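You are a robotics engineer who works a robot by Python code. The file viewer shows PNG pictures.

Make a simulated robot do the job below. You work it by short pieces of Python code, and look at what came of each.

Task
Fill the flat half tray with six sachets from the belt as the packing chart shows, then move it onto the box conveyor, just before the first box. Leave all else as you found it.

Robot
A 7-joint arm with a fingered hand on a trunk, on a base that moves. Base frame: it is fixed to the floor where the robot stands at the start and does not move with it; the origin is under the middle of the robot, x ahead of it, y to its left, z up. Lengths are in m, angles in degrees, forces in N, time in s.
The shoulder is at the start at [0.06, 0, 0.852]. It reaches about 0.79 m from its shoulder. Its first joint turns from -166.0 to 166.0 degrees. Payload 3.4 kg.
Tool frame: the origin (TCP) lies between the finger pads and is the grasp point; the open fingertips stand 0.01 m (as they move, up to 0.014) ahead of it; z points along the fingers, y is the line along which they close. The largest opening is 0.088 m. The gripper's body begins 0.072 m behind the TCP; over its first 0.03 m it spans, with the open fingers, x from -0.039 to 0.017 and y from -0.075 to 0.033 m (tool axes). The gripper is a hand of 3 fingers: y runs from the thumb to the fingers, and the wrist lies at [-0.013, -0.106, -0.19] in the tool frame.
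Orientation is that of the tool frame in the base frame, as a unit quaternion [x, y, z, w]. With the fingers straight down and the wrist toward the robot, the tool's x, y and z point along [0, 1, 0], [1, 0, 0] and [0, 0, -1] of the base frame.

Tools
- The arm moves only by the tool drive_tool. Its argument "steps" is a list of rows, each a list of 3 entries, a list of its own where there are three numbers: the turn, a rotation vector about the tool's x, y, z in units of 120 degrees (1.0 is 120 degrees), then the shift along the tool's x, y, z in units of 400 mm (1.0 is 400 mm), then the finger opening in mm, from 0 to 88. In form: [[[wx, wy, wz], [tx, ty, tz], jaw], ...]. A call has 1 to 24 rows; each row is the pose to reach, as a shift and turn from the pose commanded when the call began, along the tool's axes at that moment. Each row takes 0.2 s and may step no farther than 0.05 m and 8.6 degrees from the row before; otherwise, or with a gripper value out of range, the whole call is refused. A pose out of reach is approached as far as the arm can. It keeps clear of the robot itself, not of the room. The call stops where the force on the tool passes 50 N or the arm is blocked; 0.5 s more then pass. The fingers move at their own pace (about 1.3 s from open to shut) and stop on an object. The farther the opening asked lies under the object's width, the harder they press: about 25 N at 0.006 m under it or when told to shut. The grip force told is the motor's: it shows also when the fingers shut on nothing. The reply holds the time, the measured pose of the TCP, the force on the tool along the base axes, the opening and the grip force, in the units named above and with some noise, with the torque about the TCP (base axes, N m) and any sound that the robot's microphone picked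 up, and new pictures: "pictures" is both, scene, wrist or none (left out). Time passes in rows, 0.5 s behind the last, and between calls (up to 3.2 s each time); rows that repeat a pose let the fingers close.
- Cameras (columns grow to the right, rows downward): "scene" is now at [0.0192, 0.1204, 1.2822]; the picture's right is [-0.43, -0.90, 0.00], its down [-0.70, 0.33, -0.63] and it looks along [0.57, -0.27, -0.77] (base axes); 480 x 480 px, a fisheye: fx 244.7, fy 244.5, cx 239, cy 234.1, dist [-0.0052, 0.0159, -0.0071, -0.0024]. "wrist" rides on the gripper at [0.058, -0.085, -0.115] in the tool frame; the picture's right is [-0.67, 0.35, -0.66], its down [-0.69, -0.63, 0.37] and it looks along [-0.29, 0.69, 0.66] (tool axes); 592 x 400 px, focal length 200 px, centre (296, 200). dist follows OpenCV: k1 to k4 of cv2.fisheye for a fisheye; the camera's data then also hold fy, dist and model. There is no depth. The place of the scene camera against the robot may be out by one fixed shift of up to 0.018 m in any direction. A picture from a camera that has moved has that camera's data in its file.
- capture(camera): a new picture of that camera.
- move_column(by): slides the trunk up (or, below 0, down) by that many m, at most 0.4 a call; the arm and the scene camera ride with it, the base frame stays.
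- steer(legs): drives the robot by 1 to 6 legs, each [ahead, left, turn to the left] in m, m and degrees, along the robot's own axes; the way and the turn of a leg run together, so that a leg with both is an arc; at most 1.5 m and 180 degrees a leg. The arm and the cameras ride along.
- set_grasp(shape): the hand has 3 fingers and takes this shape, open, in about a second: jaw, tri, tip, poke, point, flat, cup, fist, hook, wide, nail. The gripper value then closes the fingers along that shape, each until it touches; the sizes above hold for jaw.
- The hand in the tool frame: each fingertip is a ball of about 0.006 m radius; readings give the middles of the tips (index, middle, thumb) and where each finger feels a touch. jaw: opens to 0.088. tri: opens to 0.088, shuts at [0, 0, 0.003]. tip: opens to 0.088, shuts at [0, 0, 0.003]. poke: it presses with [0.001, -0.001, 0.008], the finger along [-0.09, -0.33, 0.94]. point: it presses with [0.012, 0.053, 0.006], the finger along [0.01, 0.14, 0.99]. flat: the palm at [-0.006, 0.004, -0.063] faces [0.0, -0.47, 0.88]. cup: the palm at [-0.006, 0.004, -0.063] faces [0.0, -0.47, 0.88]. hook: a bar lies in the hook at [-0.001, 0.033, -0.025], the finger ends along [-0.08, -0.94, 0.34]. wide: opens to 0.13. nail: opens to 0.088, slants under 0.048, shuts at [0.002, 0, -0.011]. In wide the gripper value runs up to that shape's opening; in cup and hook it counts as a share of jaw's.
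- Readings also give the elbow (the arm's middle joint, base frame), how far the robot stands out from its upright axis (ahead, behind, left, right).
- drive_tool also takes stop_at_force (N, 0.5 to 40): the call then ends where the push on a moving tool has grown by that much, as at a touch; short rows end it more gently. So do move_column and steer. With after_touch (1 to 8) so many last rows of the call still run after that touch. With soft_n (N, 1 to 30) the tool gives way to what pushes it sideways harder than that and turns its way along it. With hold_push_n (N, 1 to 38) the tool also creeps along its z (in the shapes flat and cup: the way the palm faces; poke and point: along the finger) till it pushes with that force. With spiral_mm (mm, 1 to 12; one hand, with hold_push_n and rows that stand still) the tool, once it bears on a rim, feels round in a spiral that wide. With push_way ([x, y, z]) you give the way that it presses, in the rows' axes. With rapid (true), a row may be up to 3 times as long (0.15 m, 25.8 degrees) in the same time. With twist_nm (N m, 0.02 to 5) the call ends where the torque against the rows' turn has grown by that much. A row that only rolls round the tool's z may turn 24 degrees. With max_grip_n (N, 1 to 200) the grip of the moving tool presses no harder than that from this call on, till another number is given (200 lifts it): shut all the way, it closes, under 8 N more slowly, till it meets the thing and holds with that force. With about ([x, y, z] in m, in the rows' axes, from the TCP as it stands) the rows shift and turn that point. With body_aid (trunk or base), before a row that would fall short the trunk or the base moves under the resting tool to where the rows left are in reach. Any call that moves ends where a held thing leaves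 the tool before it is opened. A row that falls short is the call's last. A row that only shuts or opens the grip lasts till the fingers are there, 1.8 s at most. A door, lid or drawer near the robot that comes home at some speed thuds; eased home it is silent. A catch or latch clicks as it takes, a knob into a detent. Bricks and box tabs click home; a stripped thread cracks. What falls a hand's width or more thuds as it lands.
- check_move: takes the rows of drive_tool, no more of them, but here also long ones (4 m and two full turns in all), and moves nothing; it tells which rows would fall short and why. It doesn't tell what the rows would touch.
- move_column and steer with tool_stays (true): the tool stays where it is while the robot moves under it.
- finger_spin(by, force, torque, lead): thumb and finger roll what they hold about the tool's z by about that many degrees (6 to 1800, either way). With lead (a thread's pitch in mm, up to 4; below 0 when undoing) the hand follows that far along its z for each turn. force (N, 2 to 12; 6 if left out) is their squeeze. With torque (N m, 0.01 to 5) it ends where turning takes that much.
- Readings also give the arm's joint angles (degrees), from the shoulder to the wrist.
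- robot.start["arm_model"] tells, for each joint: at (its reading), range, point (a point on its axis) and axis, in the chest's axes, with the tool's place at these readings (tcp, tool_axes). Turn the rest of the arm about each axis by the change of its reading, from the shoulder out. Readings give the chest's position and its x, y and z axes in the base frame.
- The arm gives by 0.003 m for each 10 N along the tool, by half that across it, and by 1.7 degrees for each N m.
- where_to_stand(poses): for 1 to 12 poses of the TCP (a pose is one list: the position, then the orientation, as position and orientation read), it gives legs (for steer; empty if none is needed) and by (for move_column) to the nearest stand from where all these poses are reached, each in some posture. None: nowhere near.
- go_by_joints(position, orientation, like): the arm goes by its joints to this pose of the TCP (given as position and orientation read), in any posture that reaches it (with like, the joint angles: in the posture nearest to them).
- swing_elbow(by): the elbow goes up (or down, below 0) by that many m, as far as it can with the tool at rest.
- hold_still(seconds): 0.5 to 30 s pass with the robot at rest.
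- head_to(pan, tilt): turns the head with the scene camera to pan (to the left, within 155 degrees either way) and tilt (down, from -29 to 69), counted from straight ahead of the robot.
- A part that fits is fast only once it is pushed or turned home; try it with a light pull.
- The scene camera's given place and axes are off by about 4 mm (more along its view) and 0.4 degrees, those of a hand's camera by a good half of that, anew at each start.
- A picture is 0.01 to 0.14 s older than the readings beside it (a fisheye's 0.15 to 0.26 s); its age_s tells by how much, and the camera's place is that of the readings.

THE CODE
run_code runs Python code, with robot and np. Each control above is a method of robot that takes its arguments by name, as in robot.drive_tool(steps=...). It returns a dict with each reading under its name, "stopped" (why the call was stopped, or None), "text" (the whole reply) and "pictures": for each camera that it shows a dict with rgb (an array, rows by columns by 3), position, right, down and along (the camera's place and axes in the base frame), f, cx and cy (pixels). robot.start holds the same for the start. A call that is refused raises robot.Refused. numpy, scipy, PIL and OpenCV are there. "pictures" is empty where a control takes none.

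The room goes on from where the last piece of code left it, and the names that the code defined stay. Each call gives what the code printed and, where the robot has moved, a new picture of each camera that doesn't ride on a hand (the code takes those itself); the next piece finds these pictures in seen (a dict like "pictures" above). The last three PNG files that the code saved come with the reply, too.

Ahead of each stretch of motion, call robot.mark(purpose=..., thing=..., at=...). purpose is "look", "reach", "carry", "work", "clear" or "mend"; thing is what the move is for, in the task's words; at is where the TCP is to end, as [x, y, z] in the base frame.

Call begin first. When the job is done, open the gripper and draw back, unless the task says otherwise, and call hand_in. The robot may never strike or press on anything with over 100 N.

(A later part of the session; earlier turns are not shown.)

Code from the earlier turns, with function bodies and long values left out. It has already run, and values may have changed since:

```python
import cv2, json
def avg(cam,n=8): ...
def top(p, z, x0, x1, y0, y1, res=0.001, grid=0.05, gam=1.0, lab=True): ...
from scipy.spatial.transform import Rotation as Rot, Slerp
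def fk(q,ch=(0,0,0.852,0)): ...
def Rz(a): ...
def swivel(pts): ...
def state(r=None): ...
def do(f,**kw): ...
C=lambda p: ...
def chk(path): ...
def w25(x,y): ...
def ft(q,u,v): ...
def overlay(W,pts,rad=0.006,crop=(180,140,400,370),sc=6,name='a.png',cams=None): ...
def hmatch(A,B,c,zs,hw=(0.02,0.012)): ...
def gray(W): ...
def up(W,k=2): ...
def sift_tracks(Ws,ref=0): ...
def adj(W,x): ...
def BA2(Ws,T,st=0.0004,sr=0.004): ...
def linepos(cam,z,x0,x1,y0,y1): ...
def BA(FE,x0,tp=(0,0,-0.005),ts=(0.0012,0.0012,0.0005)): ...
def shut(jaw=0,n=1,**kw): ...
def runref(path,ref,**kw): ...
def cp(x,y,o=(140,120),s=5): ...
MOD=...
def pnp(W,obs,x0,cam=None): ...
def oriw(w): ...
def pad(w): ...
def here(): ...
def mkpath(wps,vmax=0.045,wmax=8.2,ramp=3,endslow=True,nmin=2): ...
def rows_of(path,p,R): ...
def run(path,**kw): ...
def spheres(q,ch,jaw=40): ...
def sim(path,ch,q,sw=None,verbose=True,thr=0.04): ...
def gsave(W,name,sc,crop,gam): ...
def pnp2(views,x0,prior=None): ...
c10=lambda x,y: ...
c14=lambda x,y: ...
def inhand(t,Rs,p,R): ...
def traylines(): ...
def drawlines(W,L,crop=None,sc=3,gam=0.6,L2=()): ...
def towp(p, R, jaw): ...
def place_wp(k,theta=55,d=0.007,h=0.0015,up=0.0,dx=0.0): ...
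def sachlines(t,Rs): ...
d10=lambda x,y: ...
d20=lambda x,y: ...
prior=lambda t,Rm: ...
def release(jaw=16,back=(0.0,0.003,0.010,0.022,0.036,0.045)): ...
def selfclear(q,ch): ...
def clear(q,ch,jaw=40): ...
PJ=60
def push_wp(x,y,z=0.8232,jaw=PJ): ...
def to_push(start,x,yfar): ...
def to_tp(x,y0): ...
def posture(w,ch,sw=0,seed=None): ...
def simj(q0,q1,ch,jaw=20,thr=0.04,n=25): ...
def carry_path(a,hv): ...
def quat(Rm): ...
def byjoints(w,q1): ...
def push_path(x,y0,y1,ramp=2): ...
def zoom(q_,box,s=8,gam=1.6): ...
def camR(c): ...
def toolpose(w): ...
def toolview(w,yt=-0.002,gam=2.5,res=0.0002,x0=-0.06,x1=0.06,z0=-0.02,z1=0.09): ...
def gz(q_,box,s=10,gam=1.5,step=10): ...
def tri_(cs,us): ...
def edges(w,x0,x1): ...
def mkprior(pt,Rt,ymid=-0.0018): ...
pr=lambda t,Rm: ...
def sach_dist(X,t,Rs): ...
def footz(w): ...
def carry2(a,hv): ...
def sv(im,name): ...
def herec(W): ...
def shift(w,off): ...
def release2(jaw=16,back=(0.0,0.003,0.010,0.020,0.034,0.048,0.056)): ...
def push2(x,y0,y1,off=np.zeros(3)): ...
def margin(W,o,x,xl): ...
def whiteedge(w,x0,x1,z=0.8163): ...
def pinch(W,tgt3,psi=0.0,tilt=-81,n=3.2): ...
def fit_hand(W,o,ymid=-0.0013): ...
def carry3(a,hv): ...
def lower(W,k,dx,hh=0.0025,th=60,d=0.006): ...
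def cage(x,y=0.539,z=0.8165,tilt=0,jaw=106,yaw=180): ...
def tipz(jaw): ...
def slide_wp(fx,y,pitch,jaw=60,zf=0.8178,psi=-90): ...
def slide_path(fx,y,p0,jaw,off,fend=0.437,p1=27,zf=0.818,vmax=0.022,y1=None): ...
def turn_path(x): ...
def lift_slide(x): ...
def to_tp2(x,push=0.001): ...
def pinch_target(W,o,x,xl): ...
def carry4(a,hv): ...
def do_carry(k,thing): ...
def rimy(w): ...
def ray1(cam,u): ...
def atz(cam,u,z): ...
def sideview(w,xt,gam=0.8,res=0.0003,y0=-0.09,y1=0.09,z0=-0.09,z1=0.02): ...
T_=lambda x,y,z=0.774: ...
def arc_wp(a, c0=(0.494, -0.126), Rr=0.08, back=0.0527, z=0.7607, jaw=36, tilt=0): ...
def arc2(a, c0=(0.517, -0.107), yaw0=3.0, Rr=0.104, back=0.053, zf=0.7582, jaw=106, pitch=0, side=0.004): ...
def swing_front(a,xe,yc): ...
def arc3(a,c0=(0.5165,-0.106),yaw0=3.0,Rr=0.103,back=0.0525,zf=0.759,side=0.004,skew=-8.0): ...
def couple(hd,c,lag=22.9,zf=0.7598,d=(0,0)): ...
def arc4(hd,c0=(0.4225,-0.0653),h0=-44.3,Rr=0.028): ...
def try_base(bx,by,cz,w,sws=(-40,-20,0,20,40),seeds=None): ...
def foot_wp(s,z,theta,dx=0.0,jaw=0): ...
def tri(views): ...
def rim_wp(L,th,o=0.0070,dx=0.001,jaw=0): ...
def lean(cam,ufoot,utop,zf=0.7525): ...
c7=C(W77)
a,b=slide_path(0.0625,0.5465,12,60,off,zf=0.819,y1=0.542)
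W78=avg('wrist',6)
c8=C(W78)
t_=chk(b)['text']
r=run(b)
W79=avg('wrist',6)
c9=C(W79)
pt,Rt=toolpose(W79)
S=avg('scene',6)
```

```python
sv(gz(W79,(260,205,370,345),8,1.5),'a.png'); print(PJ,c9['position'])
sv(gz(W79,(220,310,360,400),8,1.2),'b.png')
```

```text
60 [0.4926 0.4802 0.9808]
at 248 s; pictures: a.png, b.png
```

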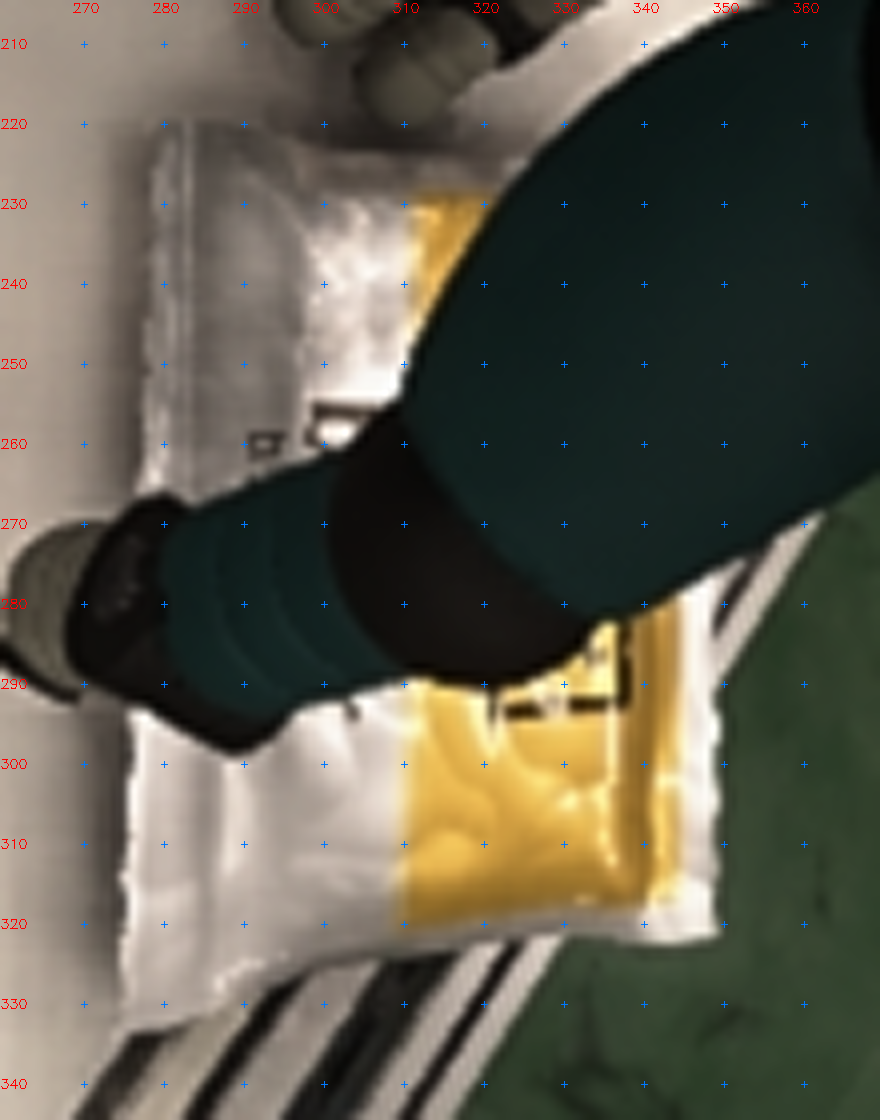

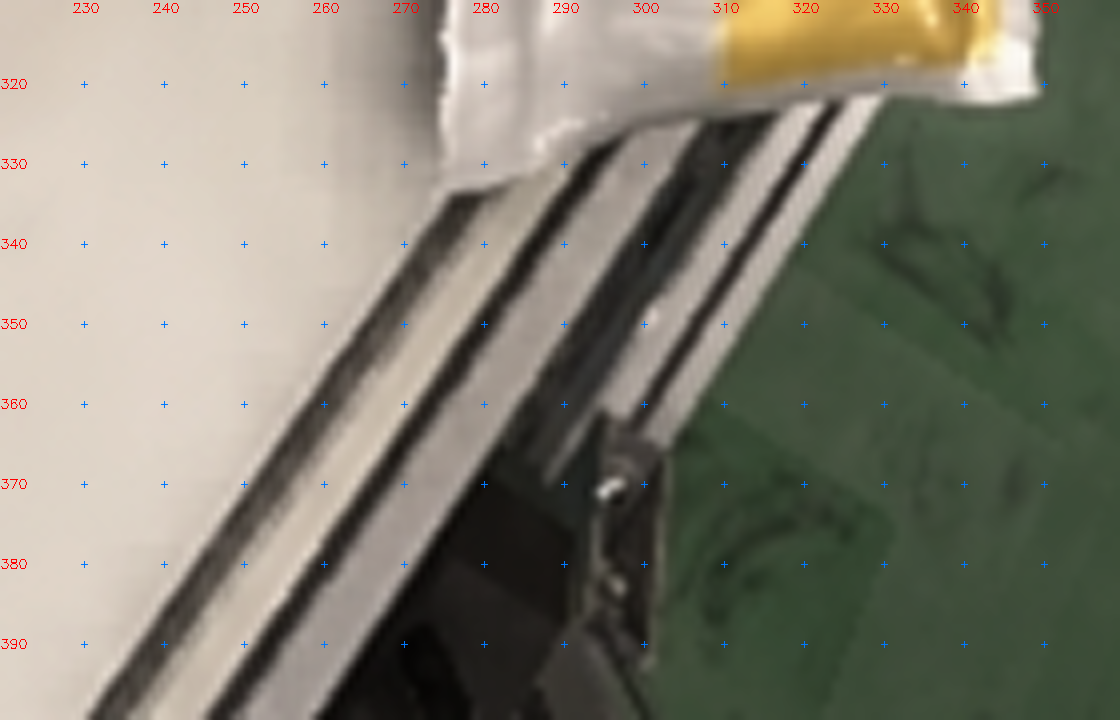

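```python
o=dict(c4=(279,219.5),c3=(274.5,333.7),c2=(349.3,321.7),y3=(344.5,318),y4=(309.5,320),y2=(311,228.5),l2=(321,293.7),l1=(337.5,292.7))
x0=np.r_[0.4685,0.593,0.817,Rot.from_matrix(Rz(40)).as_rotvec()]
t5,R5=pnp2([(c9,o,1)],x0); print(t5,Rot.from_matrix(R5).as_euler('ZXY',degrees=True))
print({k:(t5+R5@MOD[k]).round(4).tolist() for k in('c1','c2','c3','c4')})
for z in (0.806,0.81,0.814):
    print(z,[atz(c9,u,z).round(4).tolist() for u in [(255,360),(259.5,360),(267,360),(271,360),(281.5,365)]])
# far rail seen in W77/W78 near the belt's end
sv(np.hstack([top(c7,0.81,-0.09,0.07,0.57,0.66,0.0002,0.01,gam=1.5),top(c9,0.81,0.45,0.61,0.57,0.66,0.0002,0.01,gam=1.5)]),'a.png')
```

```text
res [ 0.2 -0.6  0.9 -0.4 -0.3 -0.1 -0.   0.1 -0.5  0.6 -0.8  0.2 -0.1  0.5  0.8 -0.3]
[0.4699 0.5891 0.8184] [38.8014  4.7136 -5.3789]
{'c1': [0.411, 0.588, 0.817], 'c2': [0.483, 0.6463, 0.8258], 'c3': [0.5284, 0.591, 0.82], 'c4': [0.4557, 0.5323, 0.8111]}
0.806 [[0.5565, 0.5991, 0.806], [0.5548, 0.6028, 0.806], [0.5517, 0.6091, 0.806], [0.5501, 0.6125, 0.806], [0.5488, 0.6248, 0.806]]
0.81 [[0.5551, 0.5964, 0.81], [0.5534, 0.6, 0.81], [0.5504, 0.6061, 0.81], [0.5488, 0.6095, 0.81], [0.5475, 0.6215, 0.81]]
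0.814 [[0.5536, 0.5937, 0.814], [0.5519, 0.5972, 0.814], [0.549, 0.6032, 0.814], [0.5475, 0.6065, 0.814], [0.5462, 0.6182, 0.814]]
at 248 s; pictures: a.png
```

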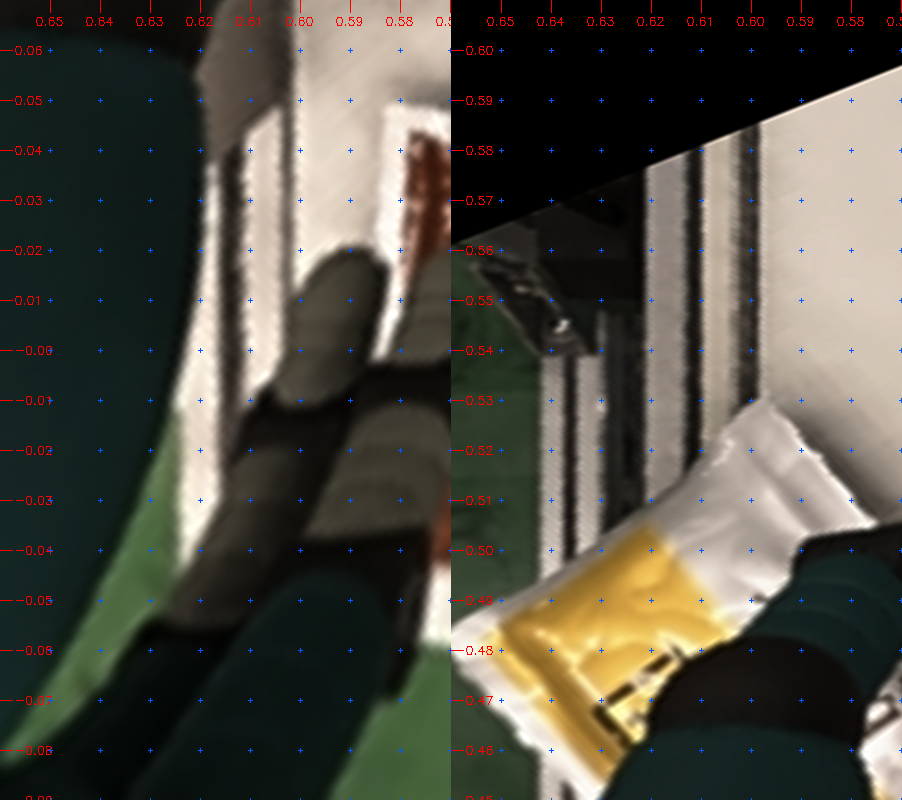

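```python
p,R,ch,q=state()
TIPS=np.array([[0.0055,0.0352,0.0027],[-0.009,0.0361,0.0033],[0,-0.0373,0.0017]])
def arc_wp(mid,psi,z,tilt=-24,jaw=60):
    w=push_wp(0,0,0,jaw); w[4]=tilt; w[6]=psi; R_=oriw(w)
    m=R_@(0.5*(TIPS[1]+TIPS[2])); w[:3]=np.array([mid[0],mid[1],z])-m; return np.array(w,float)
w=push_wp(0.49,0.59); print(np.round(w,3),np.round([np.array(w[:3])+oriw(w)@t_ for t_ in TIPS],4))
mid=np.array([0.447,0.617])+0.013*np.array([-0.627,0.779])
for tilt in (-24,-32,-40):
    w=arc_wp(mid,36,0.8235,tilt); print(np.round(w,3),np.round([np.array(w[:3])+oriw(w)@t_ for t_ in TIPS],4))
    for sw in (0,12,30):
        try:
            q1=posture(w,ch,sw); print(tilt,sw,np.round(q1),{k:(round(float(v[0]),3),v[1]) for k,v in clear(q1,ch,60).items() if v[0]<0.05})
        except AssertionError as e: print(tilt,sw,'no',e)
```

```text
[  0.49    0.59    0.823   6.874 -24.     60.      0.   ] [[0.5243 0.5999 0.8247]
 [0.5269 0.5871 0.8183]
 [0.453  0.5866 0.8198]]
[  0.437   0.63    0.828   6.874 -24.     60.     36.   ] [[0.459  0.6579 0.8291]
 [0.4686 0.6491 0.8227]
 [0.4091 0.6052 0.8243]]
-24 0 [-62.  34.  -0.  86.  20.  15.  10.] {'belt': (0.006, 'thumb'), 'rail_far': (0.002, 'thumb')}
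-24 12 [-47.  36.  21.  86. -18.  15.  39.] {'belt': (0.006, 'thumb'), 'rail_far': (0.002, 'thumb')}
-24 30 [-30.  43.  46.  86. -58.  22.  67.] {'belt': (0.006, 'thumb'), 'rail_far': (0.002, 'thumb')}
[  0.437   0.629   0.828   6.874 -32.     60.     36.   ] [[0.4595 0.6572 0.8309]
 [0.4686 0.6492 0.8228]
 [0.4091 0.6051 0.8242]]
-32 0 [-60.  34.  -0.  90.  60.  14. -26.] {'belt': (0.006, 'thumb'), 'rail_far': (0.002, 'thumb')}
-32 12 [-44.  35.  21.  90.  20.   9.   5.] {'belt': (0.006, 'thumb'), 'rail_far': (0.002, 'thumb')}
-32 30 [-26.  43.  46.  90. -55.  13.  68.] {'belt': (0.006, 'thumb'), 'rail_far': (0.002, 'thumb')}
[  0.438   0.629   0.828   6.874 -40.     60.     36.   ] [[0.4602 0.6562 0.8325]
 [0.4685 0.6492 0.8228]
 [0.4092 0.605  0.8242]]
-40 0 [-57.  34.  -0.  93.  92.  18. -54.] {'belt': (0.006, 'thumb'), 'rail_far': (0.002, 'thumb')}
-40 12 [-41.  36.  21.  93.  81.  10. -52.] {'belt': (0.006, 'thumb'), 'rail_far': (0.002, 'thumb')}
-40 30 [-23.  44.  46.  93. -41.   3.  56.] {'belt': (0.006, 'thumb'), 'rail_far': (0.002, 'thumb')}
at 248 s; pictures: none, as the robot has not moved
```

```python
h=np.array(here(),float)
e=arc_wp(mid,38,0.872,-20)
m=lambda s,p3: np.r_[p3,h[3:]]
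lift=mkpath([h,m(0,h[:3]+[-0.003,-0.002,0.016]),m(0,[h[0]-0.008,0.555,0.89])],ramp=2)
ql=sim(lift,ch,q,thr=0.03); q1=posture(e,ch,12); simj(ql,q1,ch,60,thr=0.05,n=41); t_=chk(lift)['text']
```

```text
rows 3 bad 1 qend [ -57.   65.   34.   14.  -22.  106. -113.] qmin [ -57.   58.   33.   14.  -22.   93. -114.] qmax [ -48.   66.   34.   37.  -19.  106. -112.] maxstep [ 8.  8.  1. 22.  2. 12.  2.] elbow [0.32 0.3  1.01]
  near: {'belt': (0.014, 'tip')}
 joints [ -57.   65.   34.   14.  -22.  106. -113.] -> [-48.  33.  22.  80. -16.  26.  35.] near {'belt': (0.046, 'tip'), 'rail_far': (0.042, 'tip')}
  tcp [[0.45, 0.55, 0.89], [0.46, 0.56, 0.89], [0.45, 0.57, 0.89], [0.45, 0.58, 0.88], [0.45, 0.59, 0.88], [0.44, 0.6, 0.88], [0.44, 0.61, 0.88], [0.44, 0.62, 0.87], [0.44, 0.62, 0.87], [0.44, 0.63, 0.87], [0.44, 0.63, 0.88]]
check: would fall short: row 3 (row 3: the arm is stretched; short by 0.013 m and 0.0 degrees; the last pose is in reach with the trunk moved by 0.05 m; with body_aid the robot looks for a place from which the rows are in reach)
fingertips at the last pose, as now bent (base frame): [[0.425, 0.55, 0.871], [0.425, 0.564, 0.871], [0.49, 0.555, 0.906]]
at 248 s; pictures: scene
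```

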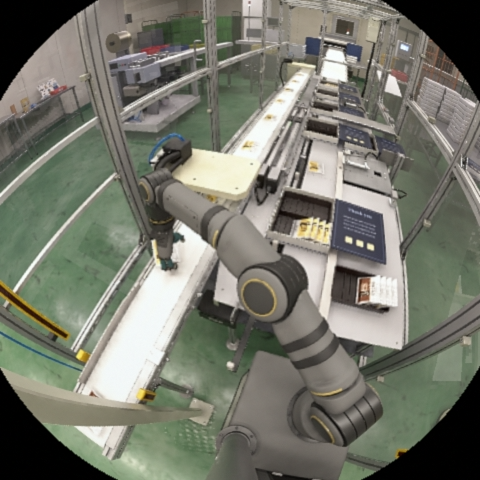

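```python
top_=m(0,[h[0]-0.010,0.538,0.880]); top_[4]=-22
lift=mkpath([h,m(0,h[:3]+[-0.003,-0.002,0.016]),top_],ramp=2,vmax=0.03)
ql=sim(lift,ch,q,thr=0.03); simj(ql,q1,ch,60,thr=0.05,n=41); t_=chk(lift)['text']; assert 'every row' in t_
robot.mark(purpose='mend',thing='butter sachet skewed on the belt rail',at=[float(v) for v in arc_wp(mid,38,0.8235,-20)[:3]])
r=run(lift); r=byjoints(e,q1)
W80=avg('wrist',6); c0=C(W80); pt,Rt=toolpose(W80); print(pt,c0['position'])
sv(cv2.resize(W80['rgb'],None,fx=2,fy=2,interpolation=cv2.INTER_CUBIC),'a.png'); sv(top(c0,0.8175,0.36,0.58,0.46,0.68,0.00022,0.01,gam=1.5),'b.png')
```

```text
rows 3 bad 0 qend [ -54.   66.   35.   14.  -19.  109. -114.] qmin [ -54.   58.   34.   14.  -19.   93. -114.] qmax [ -48.   66.   35.   37.  -19.  109. -112.] maxstep [ 4.  6.  1. 15.  1.  9.  2.] elbow [0.33 0.29 1.  ]
  near: {'belt': (0.01, 'tip')}
 joints [ -54.   66.   35.   14.  -19.  109. -114.] -> [-48.  33.  22.  80. -16.  26.  35.] near {'belt': (0.04, 'tip'), 'rail_far': (0.036, 'tip')}
  tcp [[0.45, 0.54, 0.88], [0.46, 0.55, 0.88], [0.45, 0.56, 0.88], [0.45, 0.57, 0.88], [0.45, 0.58, 0.87], [0.44, 0.59, 0.87], [0.44, 0.6, 0.87], [0.44, 0.61, 0.87], [0.44, 0.62, 0.87], [0.44, 0.63, 0.87], [0.44, 0.63, 0.88]]
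check: every row is in reach
fingertips at the last pose, as now bent (base frame): [[0.422, 0.533, 0.864], [0.422, 0.547, 0.864], [0.489, 0.538, 0.893]]
t 249.0 pos [0.4543, 0.5384, 0.8794] q [-0.692, 0.695, -0.137, 0.138] F [0.0, 0.2, -0.5] w 0.0588 gf 0.1 stopped None
   joints [-54.7, 64.7, 29.7, 15.5, -13.5, 107.8, -114.2] elbow [0.3249, 0.2923, 1.0045] chest [0.1369, 0.0808, 0.919] base [0.1363, 0.0791, -0.3]
   >> joints allow a turn about the tool's z of: [0.0, 0.0]
t 251.9 pos [0.4378, 0.6296, 0.8755] q [0.379, 0.909, 0.086, -0.15] F [0.2, 0.8, -0.3] w 0.0588 gf 0.1 stopped None
   joints [-48.4, 32.7, 20.4, 80.0, -15.0, 25.9, 34.2] elbow [0.2981, 0.2113, 1.1261] chest [0.1361, 0.0796, 0.9202] base [0.1362, 0.0791, -0.3]
[0.4375 0.6287 0.8758] [0.3584 0.5753 1.0031]
at 252 s; pictures: scene, a.png, b.png
```

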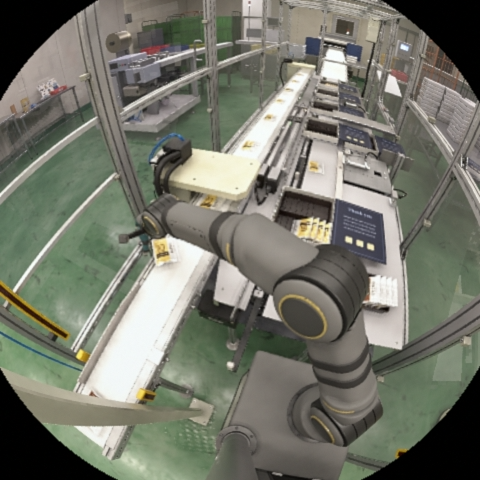

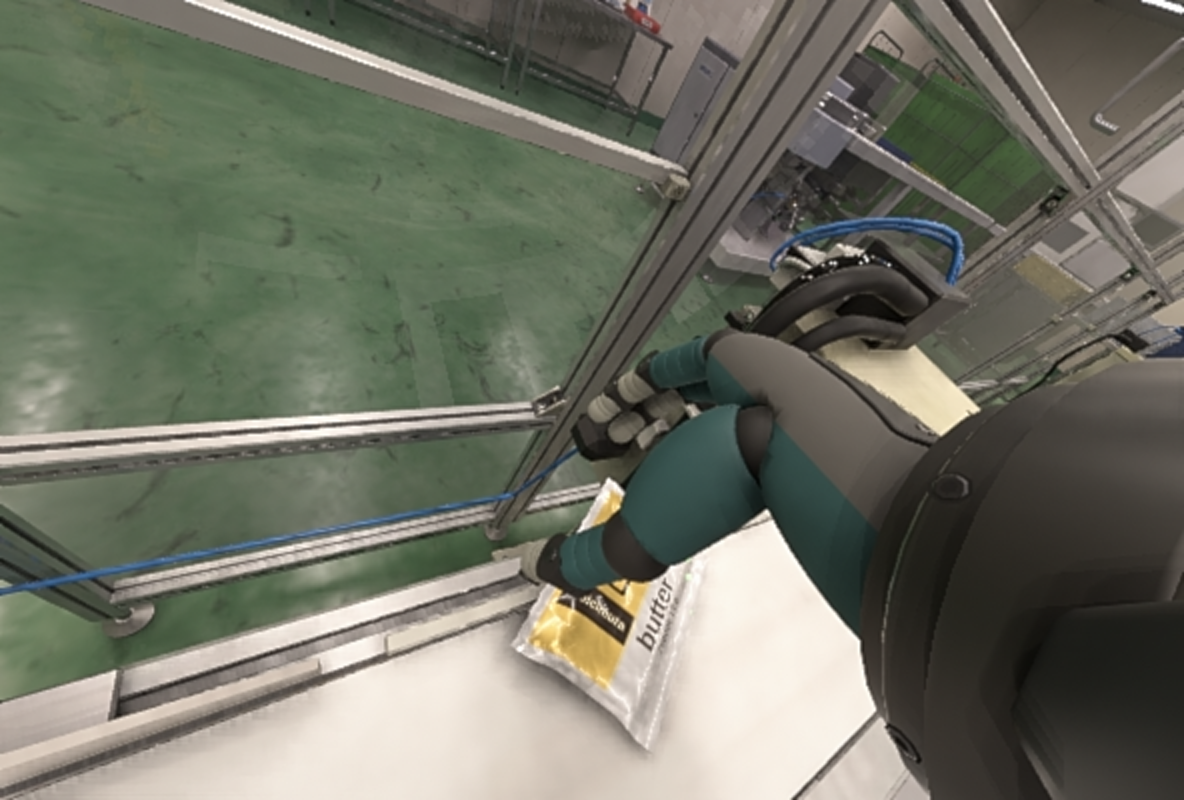

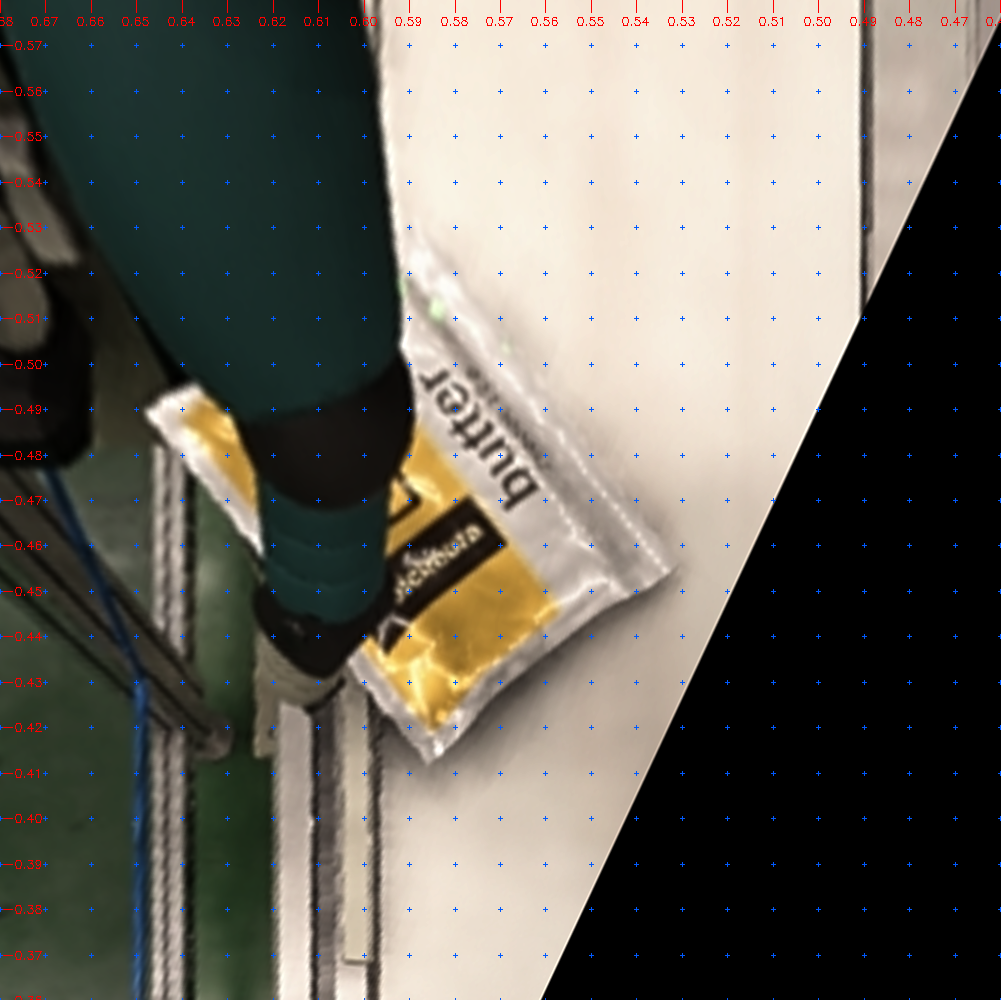

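```python
sv(gz(W80,(245,230,365,385),7,1.3),'a.png'); sv(gz(W80,(140,270,280,360),8,1.3),'b.png')
```

```text
at 252 s; pictures: a.png, b.png
```

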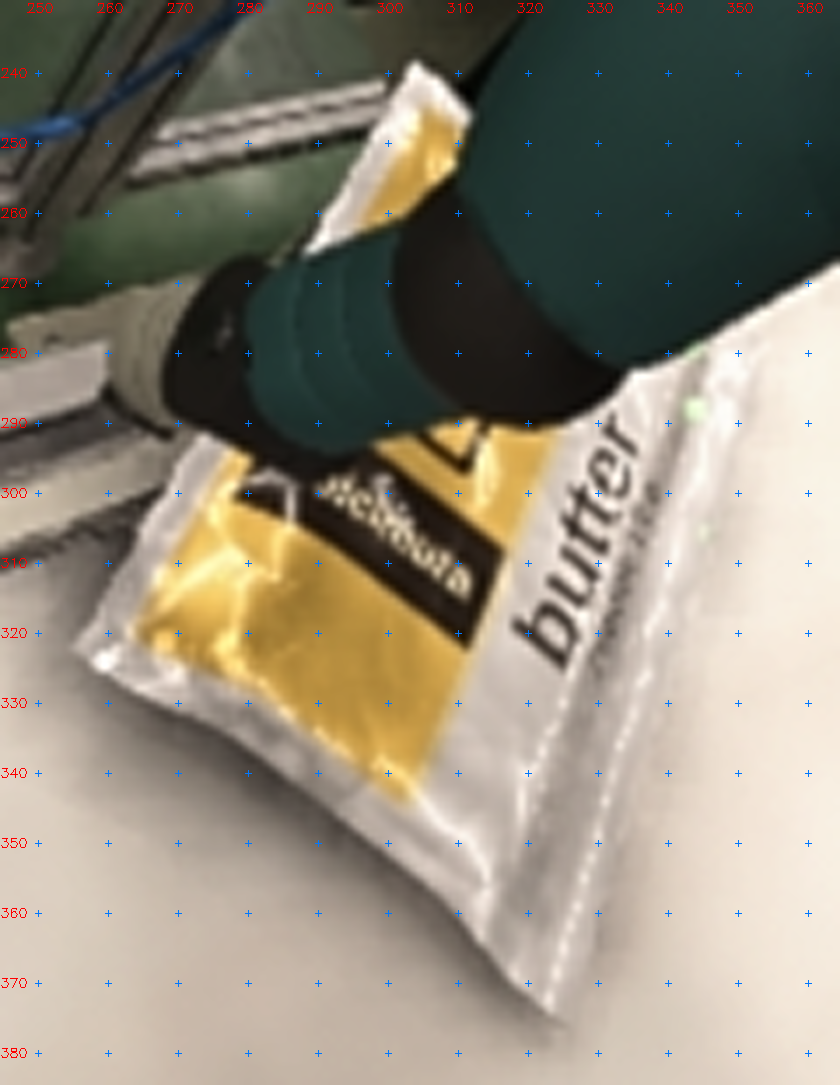

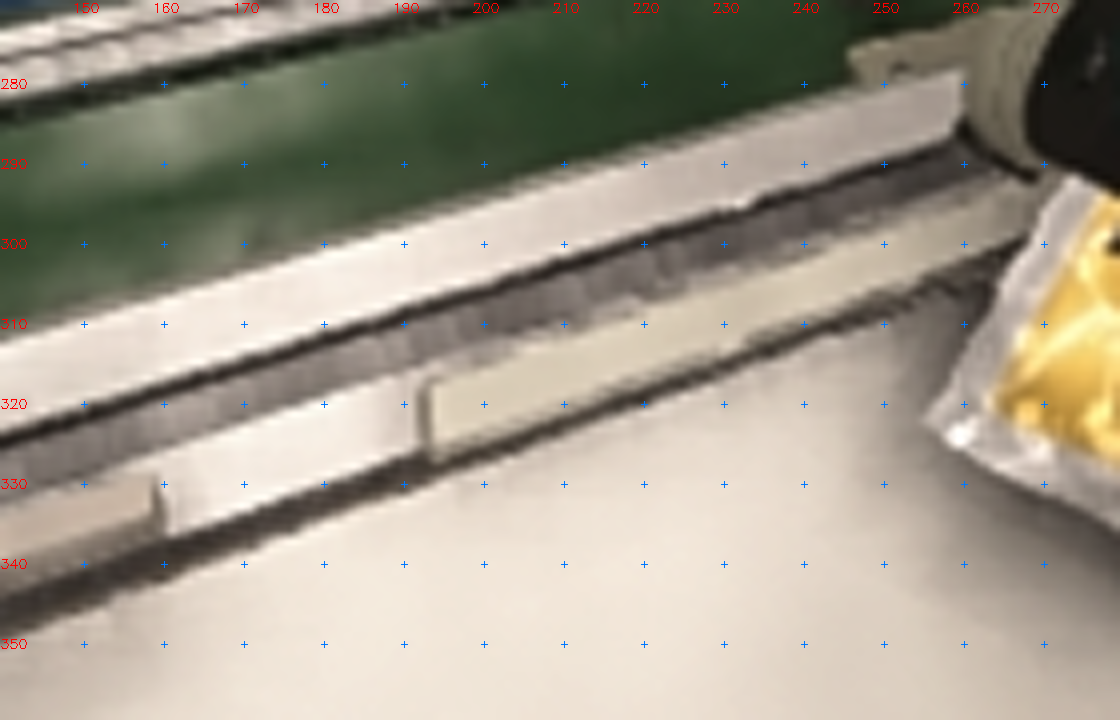

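```python
o80=dict(c2=(303.7,238),c1=(254.7,322),c4=(325,376),y1=(263.5,320),y2=(303,344.5),y3=(306,244.5),l3=(311.3,297),b1=(316.7,308),b2=(311.3,322.3),b3=(277.5,300.5))
t6,R6=pnp2([(c0,o80,1)],np.r_[t5,Rot.from_matrix(R5).as_rotvec()]); print(t6,Rot.from_matrix(R6).as_euler('ZXY',degrees=True))
print({k:(t6+R6@MOD[k]).round(4).tolist() for k in('c1','c2','c3','c4')})
for k in ('c2','c4','y3','y2'): print(k,tri([(c9,o[k]),(c0,o80[k])]))
for z in (0.81,0.814): print(z,[atz(c0,u,z).round(4).tolist() for u in [(230,321),(230,313.5),(230,305),(230,295),(230,286)]])
```

```text
res [ 0.   0.7  0.3  0.2 -0.2  0.3 -0.5  0.5 -0.1 -0.1  0.2 -0.5  0.1 -0.  -0.1 -0.3  0.1 -0.4  0.2 -0.2]
[0.4709 0.5873 0.8194] [38.8767  2.8945 -4.4835]
{'c1': [0.412, 0.586, 0.8175], 'c2': [0.4839, 0.6448, 0.8248], 'c3': [0.5294, 0.5894, 0.8213], 'c4': [0.4569, 0.5302, 0.8139]}
c2 (array([0.4828, 0.6449, 0.8272]), [0.0003, 0.0003])
c4 (array([0.4568, 0.5309, 0.8151]), [0.0005, 0.0005])
y3 (array([0.483 , 0.6376, 0.8268]), [0.0007, 0.0007])
y2 (array([0.4439, 0.5574, 0.822 ]), [0.0003, 0.0003])
0.81 [[0.395, 0.5941, 0.81], [0.396, 0.5994, 0.81], [0.3973, 0.6057, 0.81], [0.3989, 0.6135, 0.81], [0.4004, 0.6208, 0.81]]
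0.814 [[0.3942, 0.5937, 0.814], [0.3953, 0.5989, 0.814], [0.3965, 0.6051, 0.814], [0.3981, 0.6127, 0.814], [0.3995, 0.6199, 0.814]]
at 252 s; pictures: none, as the robot has not moved
```

```python
p,R,ch,q=state(); h,off=herec(W80); print(off)
em=np.array([0.448,0.6155]); n_=np.array([-0.628,0.778]); rho=0.095; m0=em+0.005*n_
def arcmid(ps): a0,a1=np.radians(38),np.radians(ps); return m0+rho*np.array([np.cos(a1)-np.cos(a0),np.sin(a1)-np.sin(a0)])
s0=em+0.015*n_
A=mkpath([h,shift(arc_wp(s0,38,0.842,-20),off),shift(arc_wp(s0,38,0.8242,-20),off)],vmax=0.014,ramp=2)
B=[shift(arc_wp(em+0.011*n_,38,0.8242,-20),off)]+[shift(arc_wp(arcmid(ps),ps,np.interp(ps,[0,3,11,38],[0.820,0.8205,0.8242,0.8242]),np.interp(ps,[0,38],[-24,-20])),off) for ps in (38,34,29.5,25,20,15,10.5,6,2.5,0)]
path=np.vstack([A,B]); print(len(path)); sim(path,ch,q,thr=0.02)
for w in path[4:]: print(np.round(w[6],1),np.round([w[:3]-off+oriw(w)@t_ for t_ in TIPS],4).tolist())
t_=chk(path)['text']; assert 'every row' in t_
robot.mark(purpose='mend',thing='butter sachet skewed on the belt rail',at=[float(v) for v in path[-1][:3]])
r=run(path)
W81=avg('wrist',6); c0=C(W81); pt,Rt=toolpose(W81); print(pt,np.round([pt+Rt@t_ for t_ in r['fingertips']],4))
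sv(cv2.resize(W81['rgb'],None,fx=2,fy=2,interpolation=cv2.INTER_CUBIC),'a.png'); sv(top(c0,0.8165,0.38,0.56,0.44,0.62,0.0002,0.01,gam=2.5),'b.png')
```

```text
[ 0.0003  0.0009 -0.0003]
16
 rows 16 bad 0 qend [-94.  30. -34.  99. -29.  19.  96.] qmin [-94.  29. -34.  80. -29.  16.  34.] qmax [-48.  37.  20.  99. -15.  26.  96.] maxstep [7. 2. 8. 2. 2. 2. 8.] elbow [0.2  0.24 1.13]
  near: {'belt': (0.002, 'tip'), 'rail_far': (0.002, 'tip'), 'mast': (0.016, 'elbow')}
38.0 [[0.4574, 0.6589, 0.8289], [0.4676, 0.6501, 0.8234], [0.4096, 0.6042, 0.825]]
38.0 [[0.4599, 0.6558, 0.8289], [0.4701, 0.647, 0.8234], [0.4121, 0.6011, 0.825]]
38.0 [[0.4637, 0.6511, 0.8289], [0.4739, 0.6423, 0.8234], [0.4158, 0.5965, 0.825]]
34.0 [[0.4697, 0.6443, 0.829], [0.4793, 0.6349, 0.8234], [0.4182, 0.5932, 0.825]]
29.5 [[0.476, 0.6362, 0.8291], [0.4848, 0.6261, 0.8234], [0.4206, 0.5893, 0.825]]
25.0 [[0.4816, 0.6276, 0.8292], [0.4895, 0.6169, 0.8234], [0.4227, 0.5852, 0.825]]
20.0 [[0.487, 0.6176, 0.8293], [0.4939, 0.6063, 0.8234], [0.4246, 0.5805, 0.825]]
15.0 [[0.4915, 0.6071, 0.8294], [0.4974, 0.5953, 0.8234], [0.4261, 0.5757, 0.825]]
10.5 [[0.4948, 0.5974, 0.8293], [0.4997, 0.5852, 0.8232], [0.4271, 0.5712, 0.8247]]
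6.0 [[0.4973, 0.5875, 0.8273], [0.5012, 0.5749, 0.8211], [0.4277, 0.5667, 0.8227]]
2.5 [[0.4987, 0.5796, 0.826], [0.5018, 0.5669, 0.8197], [0.428, 0.5632, 0.8212]]
0.0 [[0.4993, 0.574, 0.8256], [0.502, 0.5612, 0.8192], [0.428, 0.5606, 0.8208]]
check: every row is in reach
fingertips at the last pose, as now bent (base frame): [[0.5, 0.575, 0.825], [0.501, 0.562, 0.819], [0.428, 0.562, 0.821]]
t 255.8 pos [0.4628, 0.5656, 0.8261] q [0.648, 0.733, 0.154, -0.138] F [-0.4, -0.3, 1.4] w 0.0588 gf 0.1 stopped None
   joints [-94.1, 30.0, -33.5, 99.3, -28.4, 18.9, 94.8] elbow [0.2034, 0.2375, 1.1336] chest [0.1359, 0.0796, 0.9202] base [0.1363, 0.0791, -0.3]
   >> joints allow a turn about the tool's z of: [90.0, -180.0]
[0.4646 0.5648 0.8246] [[0.4988 0.5748 0.8259]
 [0.5015 0.562  0.8196]
 [0.4276 0.5612 0.8213]]
at 256 s; pictures: scene, a.png, b.png
```

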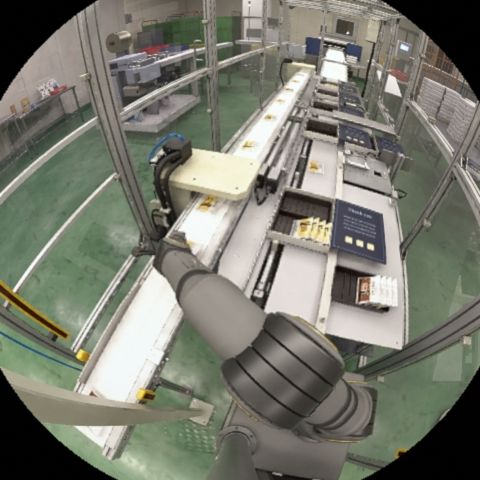

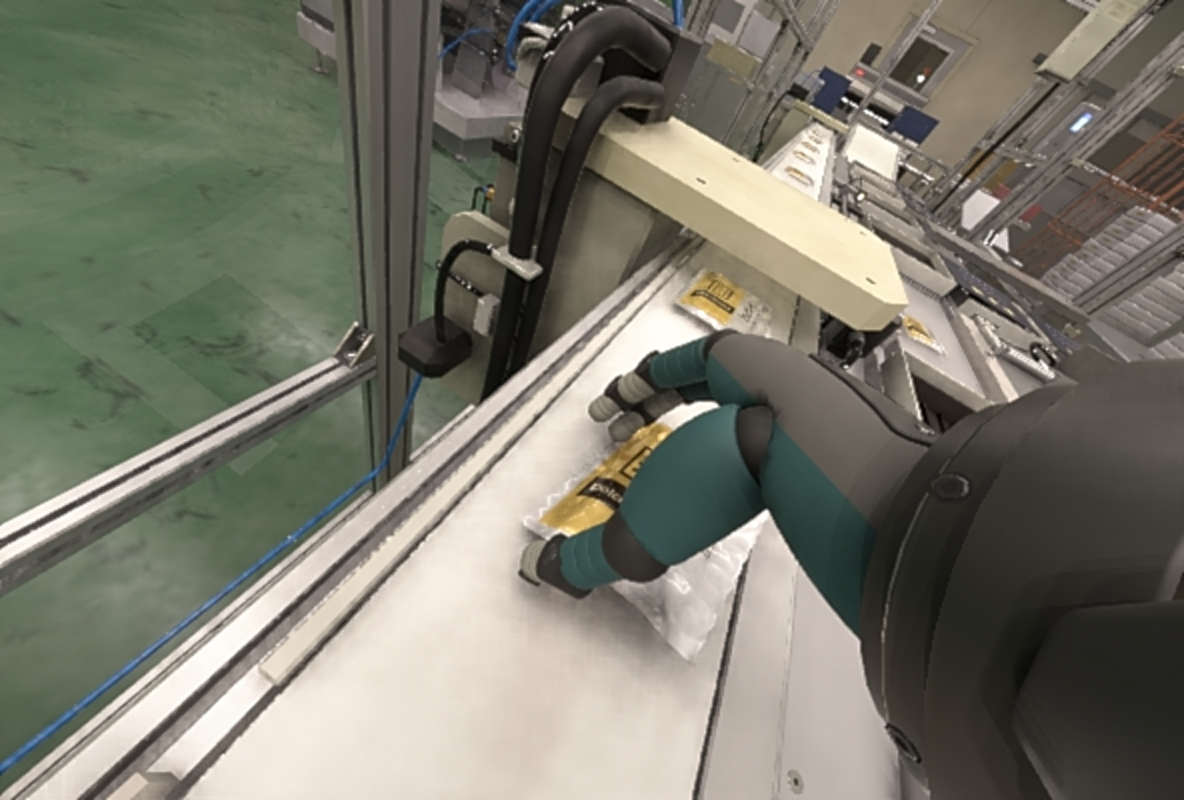

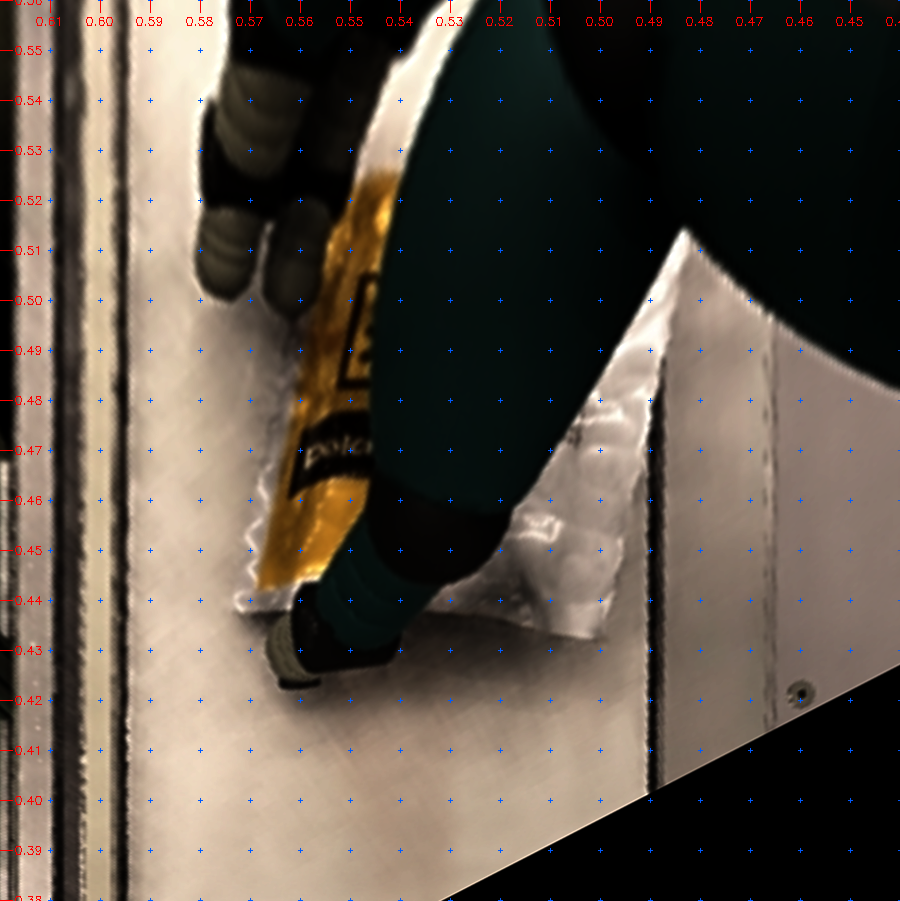

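```python
sv(gz(W81,(245,190,400,345),7,1.5),'a.png')
p,R,ch,q=state(); print(swivel(fk(q,ch)[2]),{k:(round(float(v[0]),3),v[1]) for k,v in clear(q,ch,60).items() if v[0]<0.05})
print('dark',linepos(c0,0.810,0.405,0.425,0.474,0.496))
```

```text
-16.184391596310668 {'belt': (0.001, 'tip'), 'rail_far': (0.015, 'tip'), 'mast': (0.016, 'elbow')}
dark 0.486
at 256 s; pictures: a.png
```

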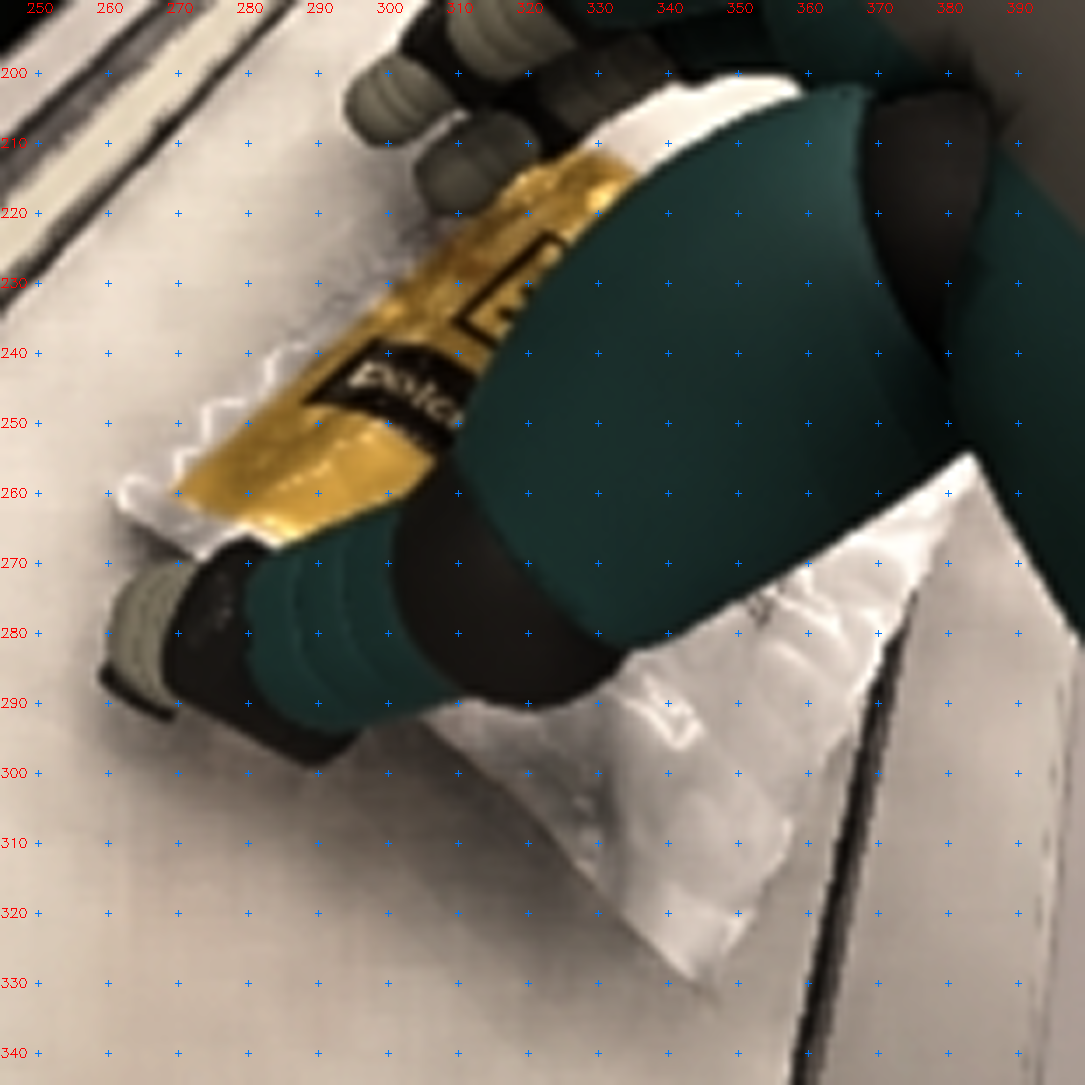

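```python
o81=dict(c1=(260.5,260.5),c4=(345,331),y1=(269,259.5),b3=(288,247),l4=(309.3,235.7),l1=(323,222.5))
t7,R7=pnp2([(c0,o81,1)],np.r_[0.478,0.528,0.817,Rot.from_matrix(Rz(-12)).as_rotvec()],lambda t,Rm:[(t[2]-0.8168)*500]); print(t7,Rot.from_matrix(R7).as_euler('ZXY',degrees=True))
print({k:(t7+R7@MOD[k]).round(4).tolist() for k in('c1','c2','c3','c4')})
h,off=herec(W81); print(h,off)
```

```text
res [ 0.2 -0.3 -0.3  0.   0.5  0.6  0.2 -0.2  0.  -0.5 -0.8  0.6  1. ]
[0.4798 0.5298 0.8189] [-12.0973 -14.1586   0.659 ]
{'c1': [0.4413, 0.5737, 0.8106], 'c2': [0.5326, 0.5549, 0.8093], 'c3': [0.5186, 0.4868, 0.8269], 'c4': [0.4267, 0.5058, 0.8282]}
[  0.4628   0.5656   0.8261   6.8737 -24.      60.       0.    ] [-0.0018  0.0008  0.0015]
at 256 s; pictures: none, as the robot has not moved
```

```python
p,R,ch,q=state(); h=np.array(here(),float)
lift=[h+[0.001,0.003,0.005,0,0,0,0],h+[0.003,0.007,0.016,0,0,0,0],h+[0.005,0.009,0.024,0,0,0,0]]; lift[-1][5]=50
ql=sim(lift,ch,q,thr=0.02)
e=shift(push_wp(0.481,0.582,0.848,50),off); q1=posture(e,ch,12,seed=ql+[35,0,50,0,-40,0,30]); simj(ql,q1,ch,50,thr=0.04,n=21)
q2=posture(e,ch,5,seed=ql); simj(ql,q2,ch,50,thr=0.04,n=21)
pp=np.array([shift(push_wp(0.481,y,0.8232,50),off) for y in np.linspace(0.585,0.5145,8)])
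sim(pp,ch,q1,thr=0.04); sim(pp,ch,q2,thr=0.04)
```

```text
rows 3 bad 0 qend [-92.  29. -31.  95. -26.  24.  91.] qmin [-94.  29. -34.  95. -28.  19.  91.] qmax [-92.  30. -31.  99. -26.  24.  95.] maxstep [1. 1. 1. 2. 1. 2. 2.] elbow [0.21 0.23 1.13]
  near: {'belt': (0.009, 'tip'), 'rail_far': (0.016, 'tip'), 'mast': (0.016, 'elbow')}
 joints [-92.  29. -31.  95. -26.  24.  91.] -> [-47.  30.  24.  91. -66.  36. 112.] near {'belt': (-0.002, 'tip'), 'rail_far': (0.005, 'tip'), 'mast': (0.021, 'elbow')}
  tcp [[0.47, 0.57, 0.85], [0.47, 0.57, 0.83], [0.47, 0.57, 0.82], [0.47, 0.57, 0.82], [0.47, 0.58, 0.83], [0.48, 0.58, 0.85]]
 joints [-92.  29. -31.  95. -26.  24.  91.] -> [-58.  28.  10.  91. -58.  32. 108.] near {'belt': (0.011, 'tip'), 'rail_far': (0.014, 'tip'), 'mast': (0.021, 'elbow')}
  tcp [[0.47, 0.57, 0.85], [0.47, 0.57, 0.84], [0.47, 0.57, 0.83], [0.47, 0.58, 0.83], [0.47, 0.58, 0.84], [0.48, 0.58, 0.85]]
 rows 8 bad 0 qend [-45.  20.  19. 110. -75.  26. 124.] qmin [-49.  20.  19.  91. -75.  26. 112.] qmax [-45.  33.  24. 110. -66.  36. 124.] maxstep [2. 3. 2. 3. 4. 2. 5.] elbow [0.27 0.17 1.15]
  near: {'belt': (0.003, 'tip'), 'rail_far': (0.004, 'tip')}
 rows 8 bad 0 qend [-59.  19.   4. 110. -69.  22. 121.] qmin [-60.  19.   4.  91. -69.  22. 108.] qmax [-58.  31.  10. 110. -58.  32. 121.] maxstep [2. 3. 2. 3. 4. 2. 5.] elbow [0.26 0.18 1.16]
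  near: {'belt': (0.003, 'tip'), 'rail_far': (0.004, 'tip')}
at 256 s; pictures: none, as the robot has not moved
```

```python
path=mkpath([h,h+[0.001,0.004,0.006,0,0,0,0],shift(push_wp(0.474,0.579,0.840,60),off),shift(push_wp(0.481,0.583,0.840,50),off)],vmax=0.012,ramp=2)
path[:-2,5]=60; path[-2:,5]=50; print(np.round(path,3)); sim(path,ch,q,thr=0.02)
robot.mark(purpose='mend',thing='butter sachet on the belt',at=[0.481,0.584,0.8232])
r=run(path); r=do(robot.swing_elbow,by=0.02)
W82=avg('wrist',6); c0=C(W82); pt,Rt=toolpose(W82); print(pt,np.round([pt+Rt@t_ for t_ in r['fingertips']],4))
sv(top(c0,0.8160,0.38,0.56,0.44,0.62,0.0002,0.01,gam=2.5),'b.png'); print('dark',linepos(c0,0.810,0.41,0.425,0.474,0.496))
```

```text
[[  0.463   0.568   0.831   6.874 -24.     60.      0.   ]
 [  0.467   0.575   0.838   6.874 -24.     60.      0.   ]
 [  0.474   0.581   0.842   7.078 -24.     50.      0.   ]
 [  0.479   0.584   0.842   7.952 -24.     50.      0.   ]]
 rows 4 bad 0 qend [-88.  32. -29.  92. -25.  22.  89.] qmin [-94.  30. -34.  92. -28.  19.  89.] qmax [-88.  32. -29.  99. -25.  23.  95.] maxstep [3. 1. 2. 3. 1. 2. 2.] elbow [0.22 0.24 1.13]
  near: {'belt': (0.008, 'tip'), 'rail_far': (0.016, 'tip'), 'mast': (0.016, 'elbow')}
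t 257.6 pos [0.4794, 0.5831, 0.8405] q [0.643, 0.737, 0.158, -0.138] F [0.6, 0.2, -0.4] w 0.0494 gf 0.1 stopped None
   joints [-88.2, 31.6, -28.9, 92.2, -25.4, 21.8, 89.0] elbow [0.2197, 0.2409, 1.1286] chest [0.136, 0.0796, 0.9202] base [0.1362, 0.0791, -0.3]
   >> joints allow a turn about the tool's z of: [70.0, -150.0]
t 258.9 pos [0.481, 0.5829, 0.8397] q [0.643, 0.737, 0.158, -0.138] F [1.1, -0.1, -0.3] w 0.0494 gf 0.1 stopped None
   joints [-71.6, 29.0, -7.4, 92.2, -47.7, 26.2, 104.1] elbow [0.2527, 0.2259, 1.1353] chest [0.136, 0.0796, 0.9205] base [0.1362, 0.0791, -0.3]
[0.4815 0.5823 0.8406] [[0.5113 0.5917 0.8415]
 [0.5132 0.5795 0.8365]
 [0.4496 0.5792 0.8365]]
dark 0.493
at 259 s; pictures: scene, b.png
```

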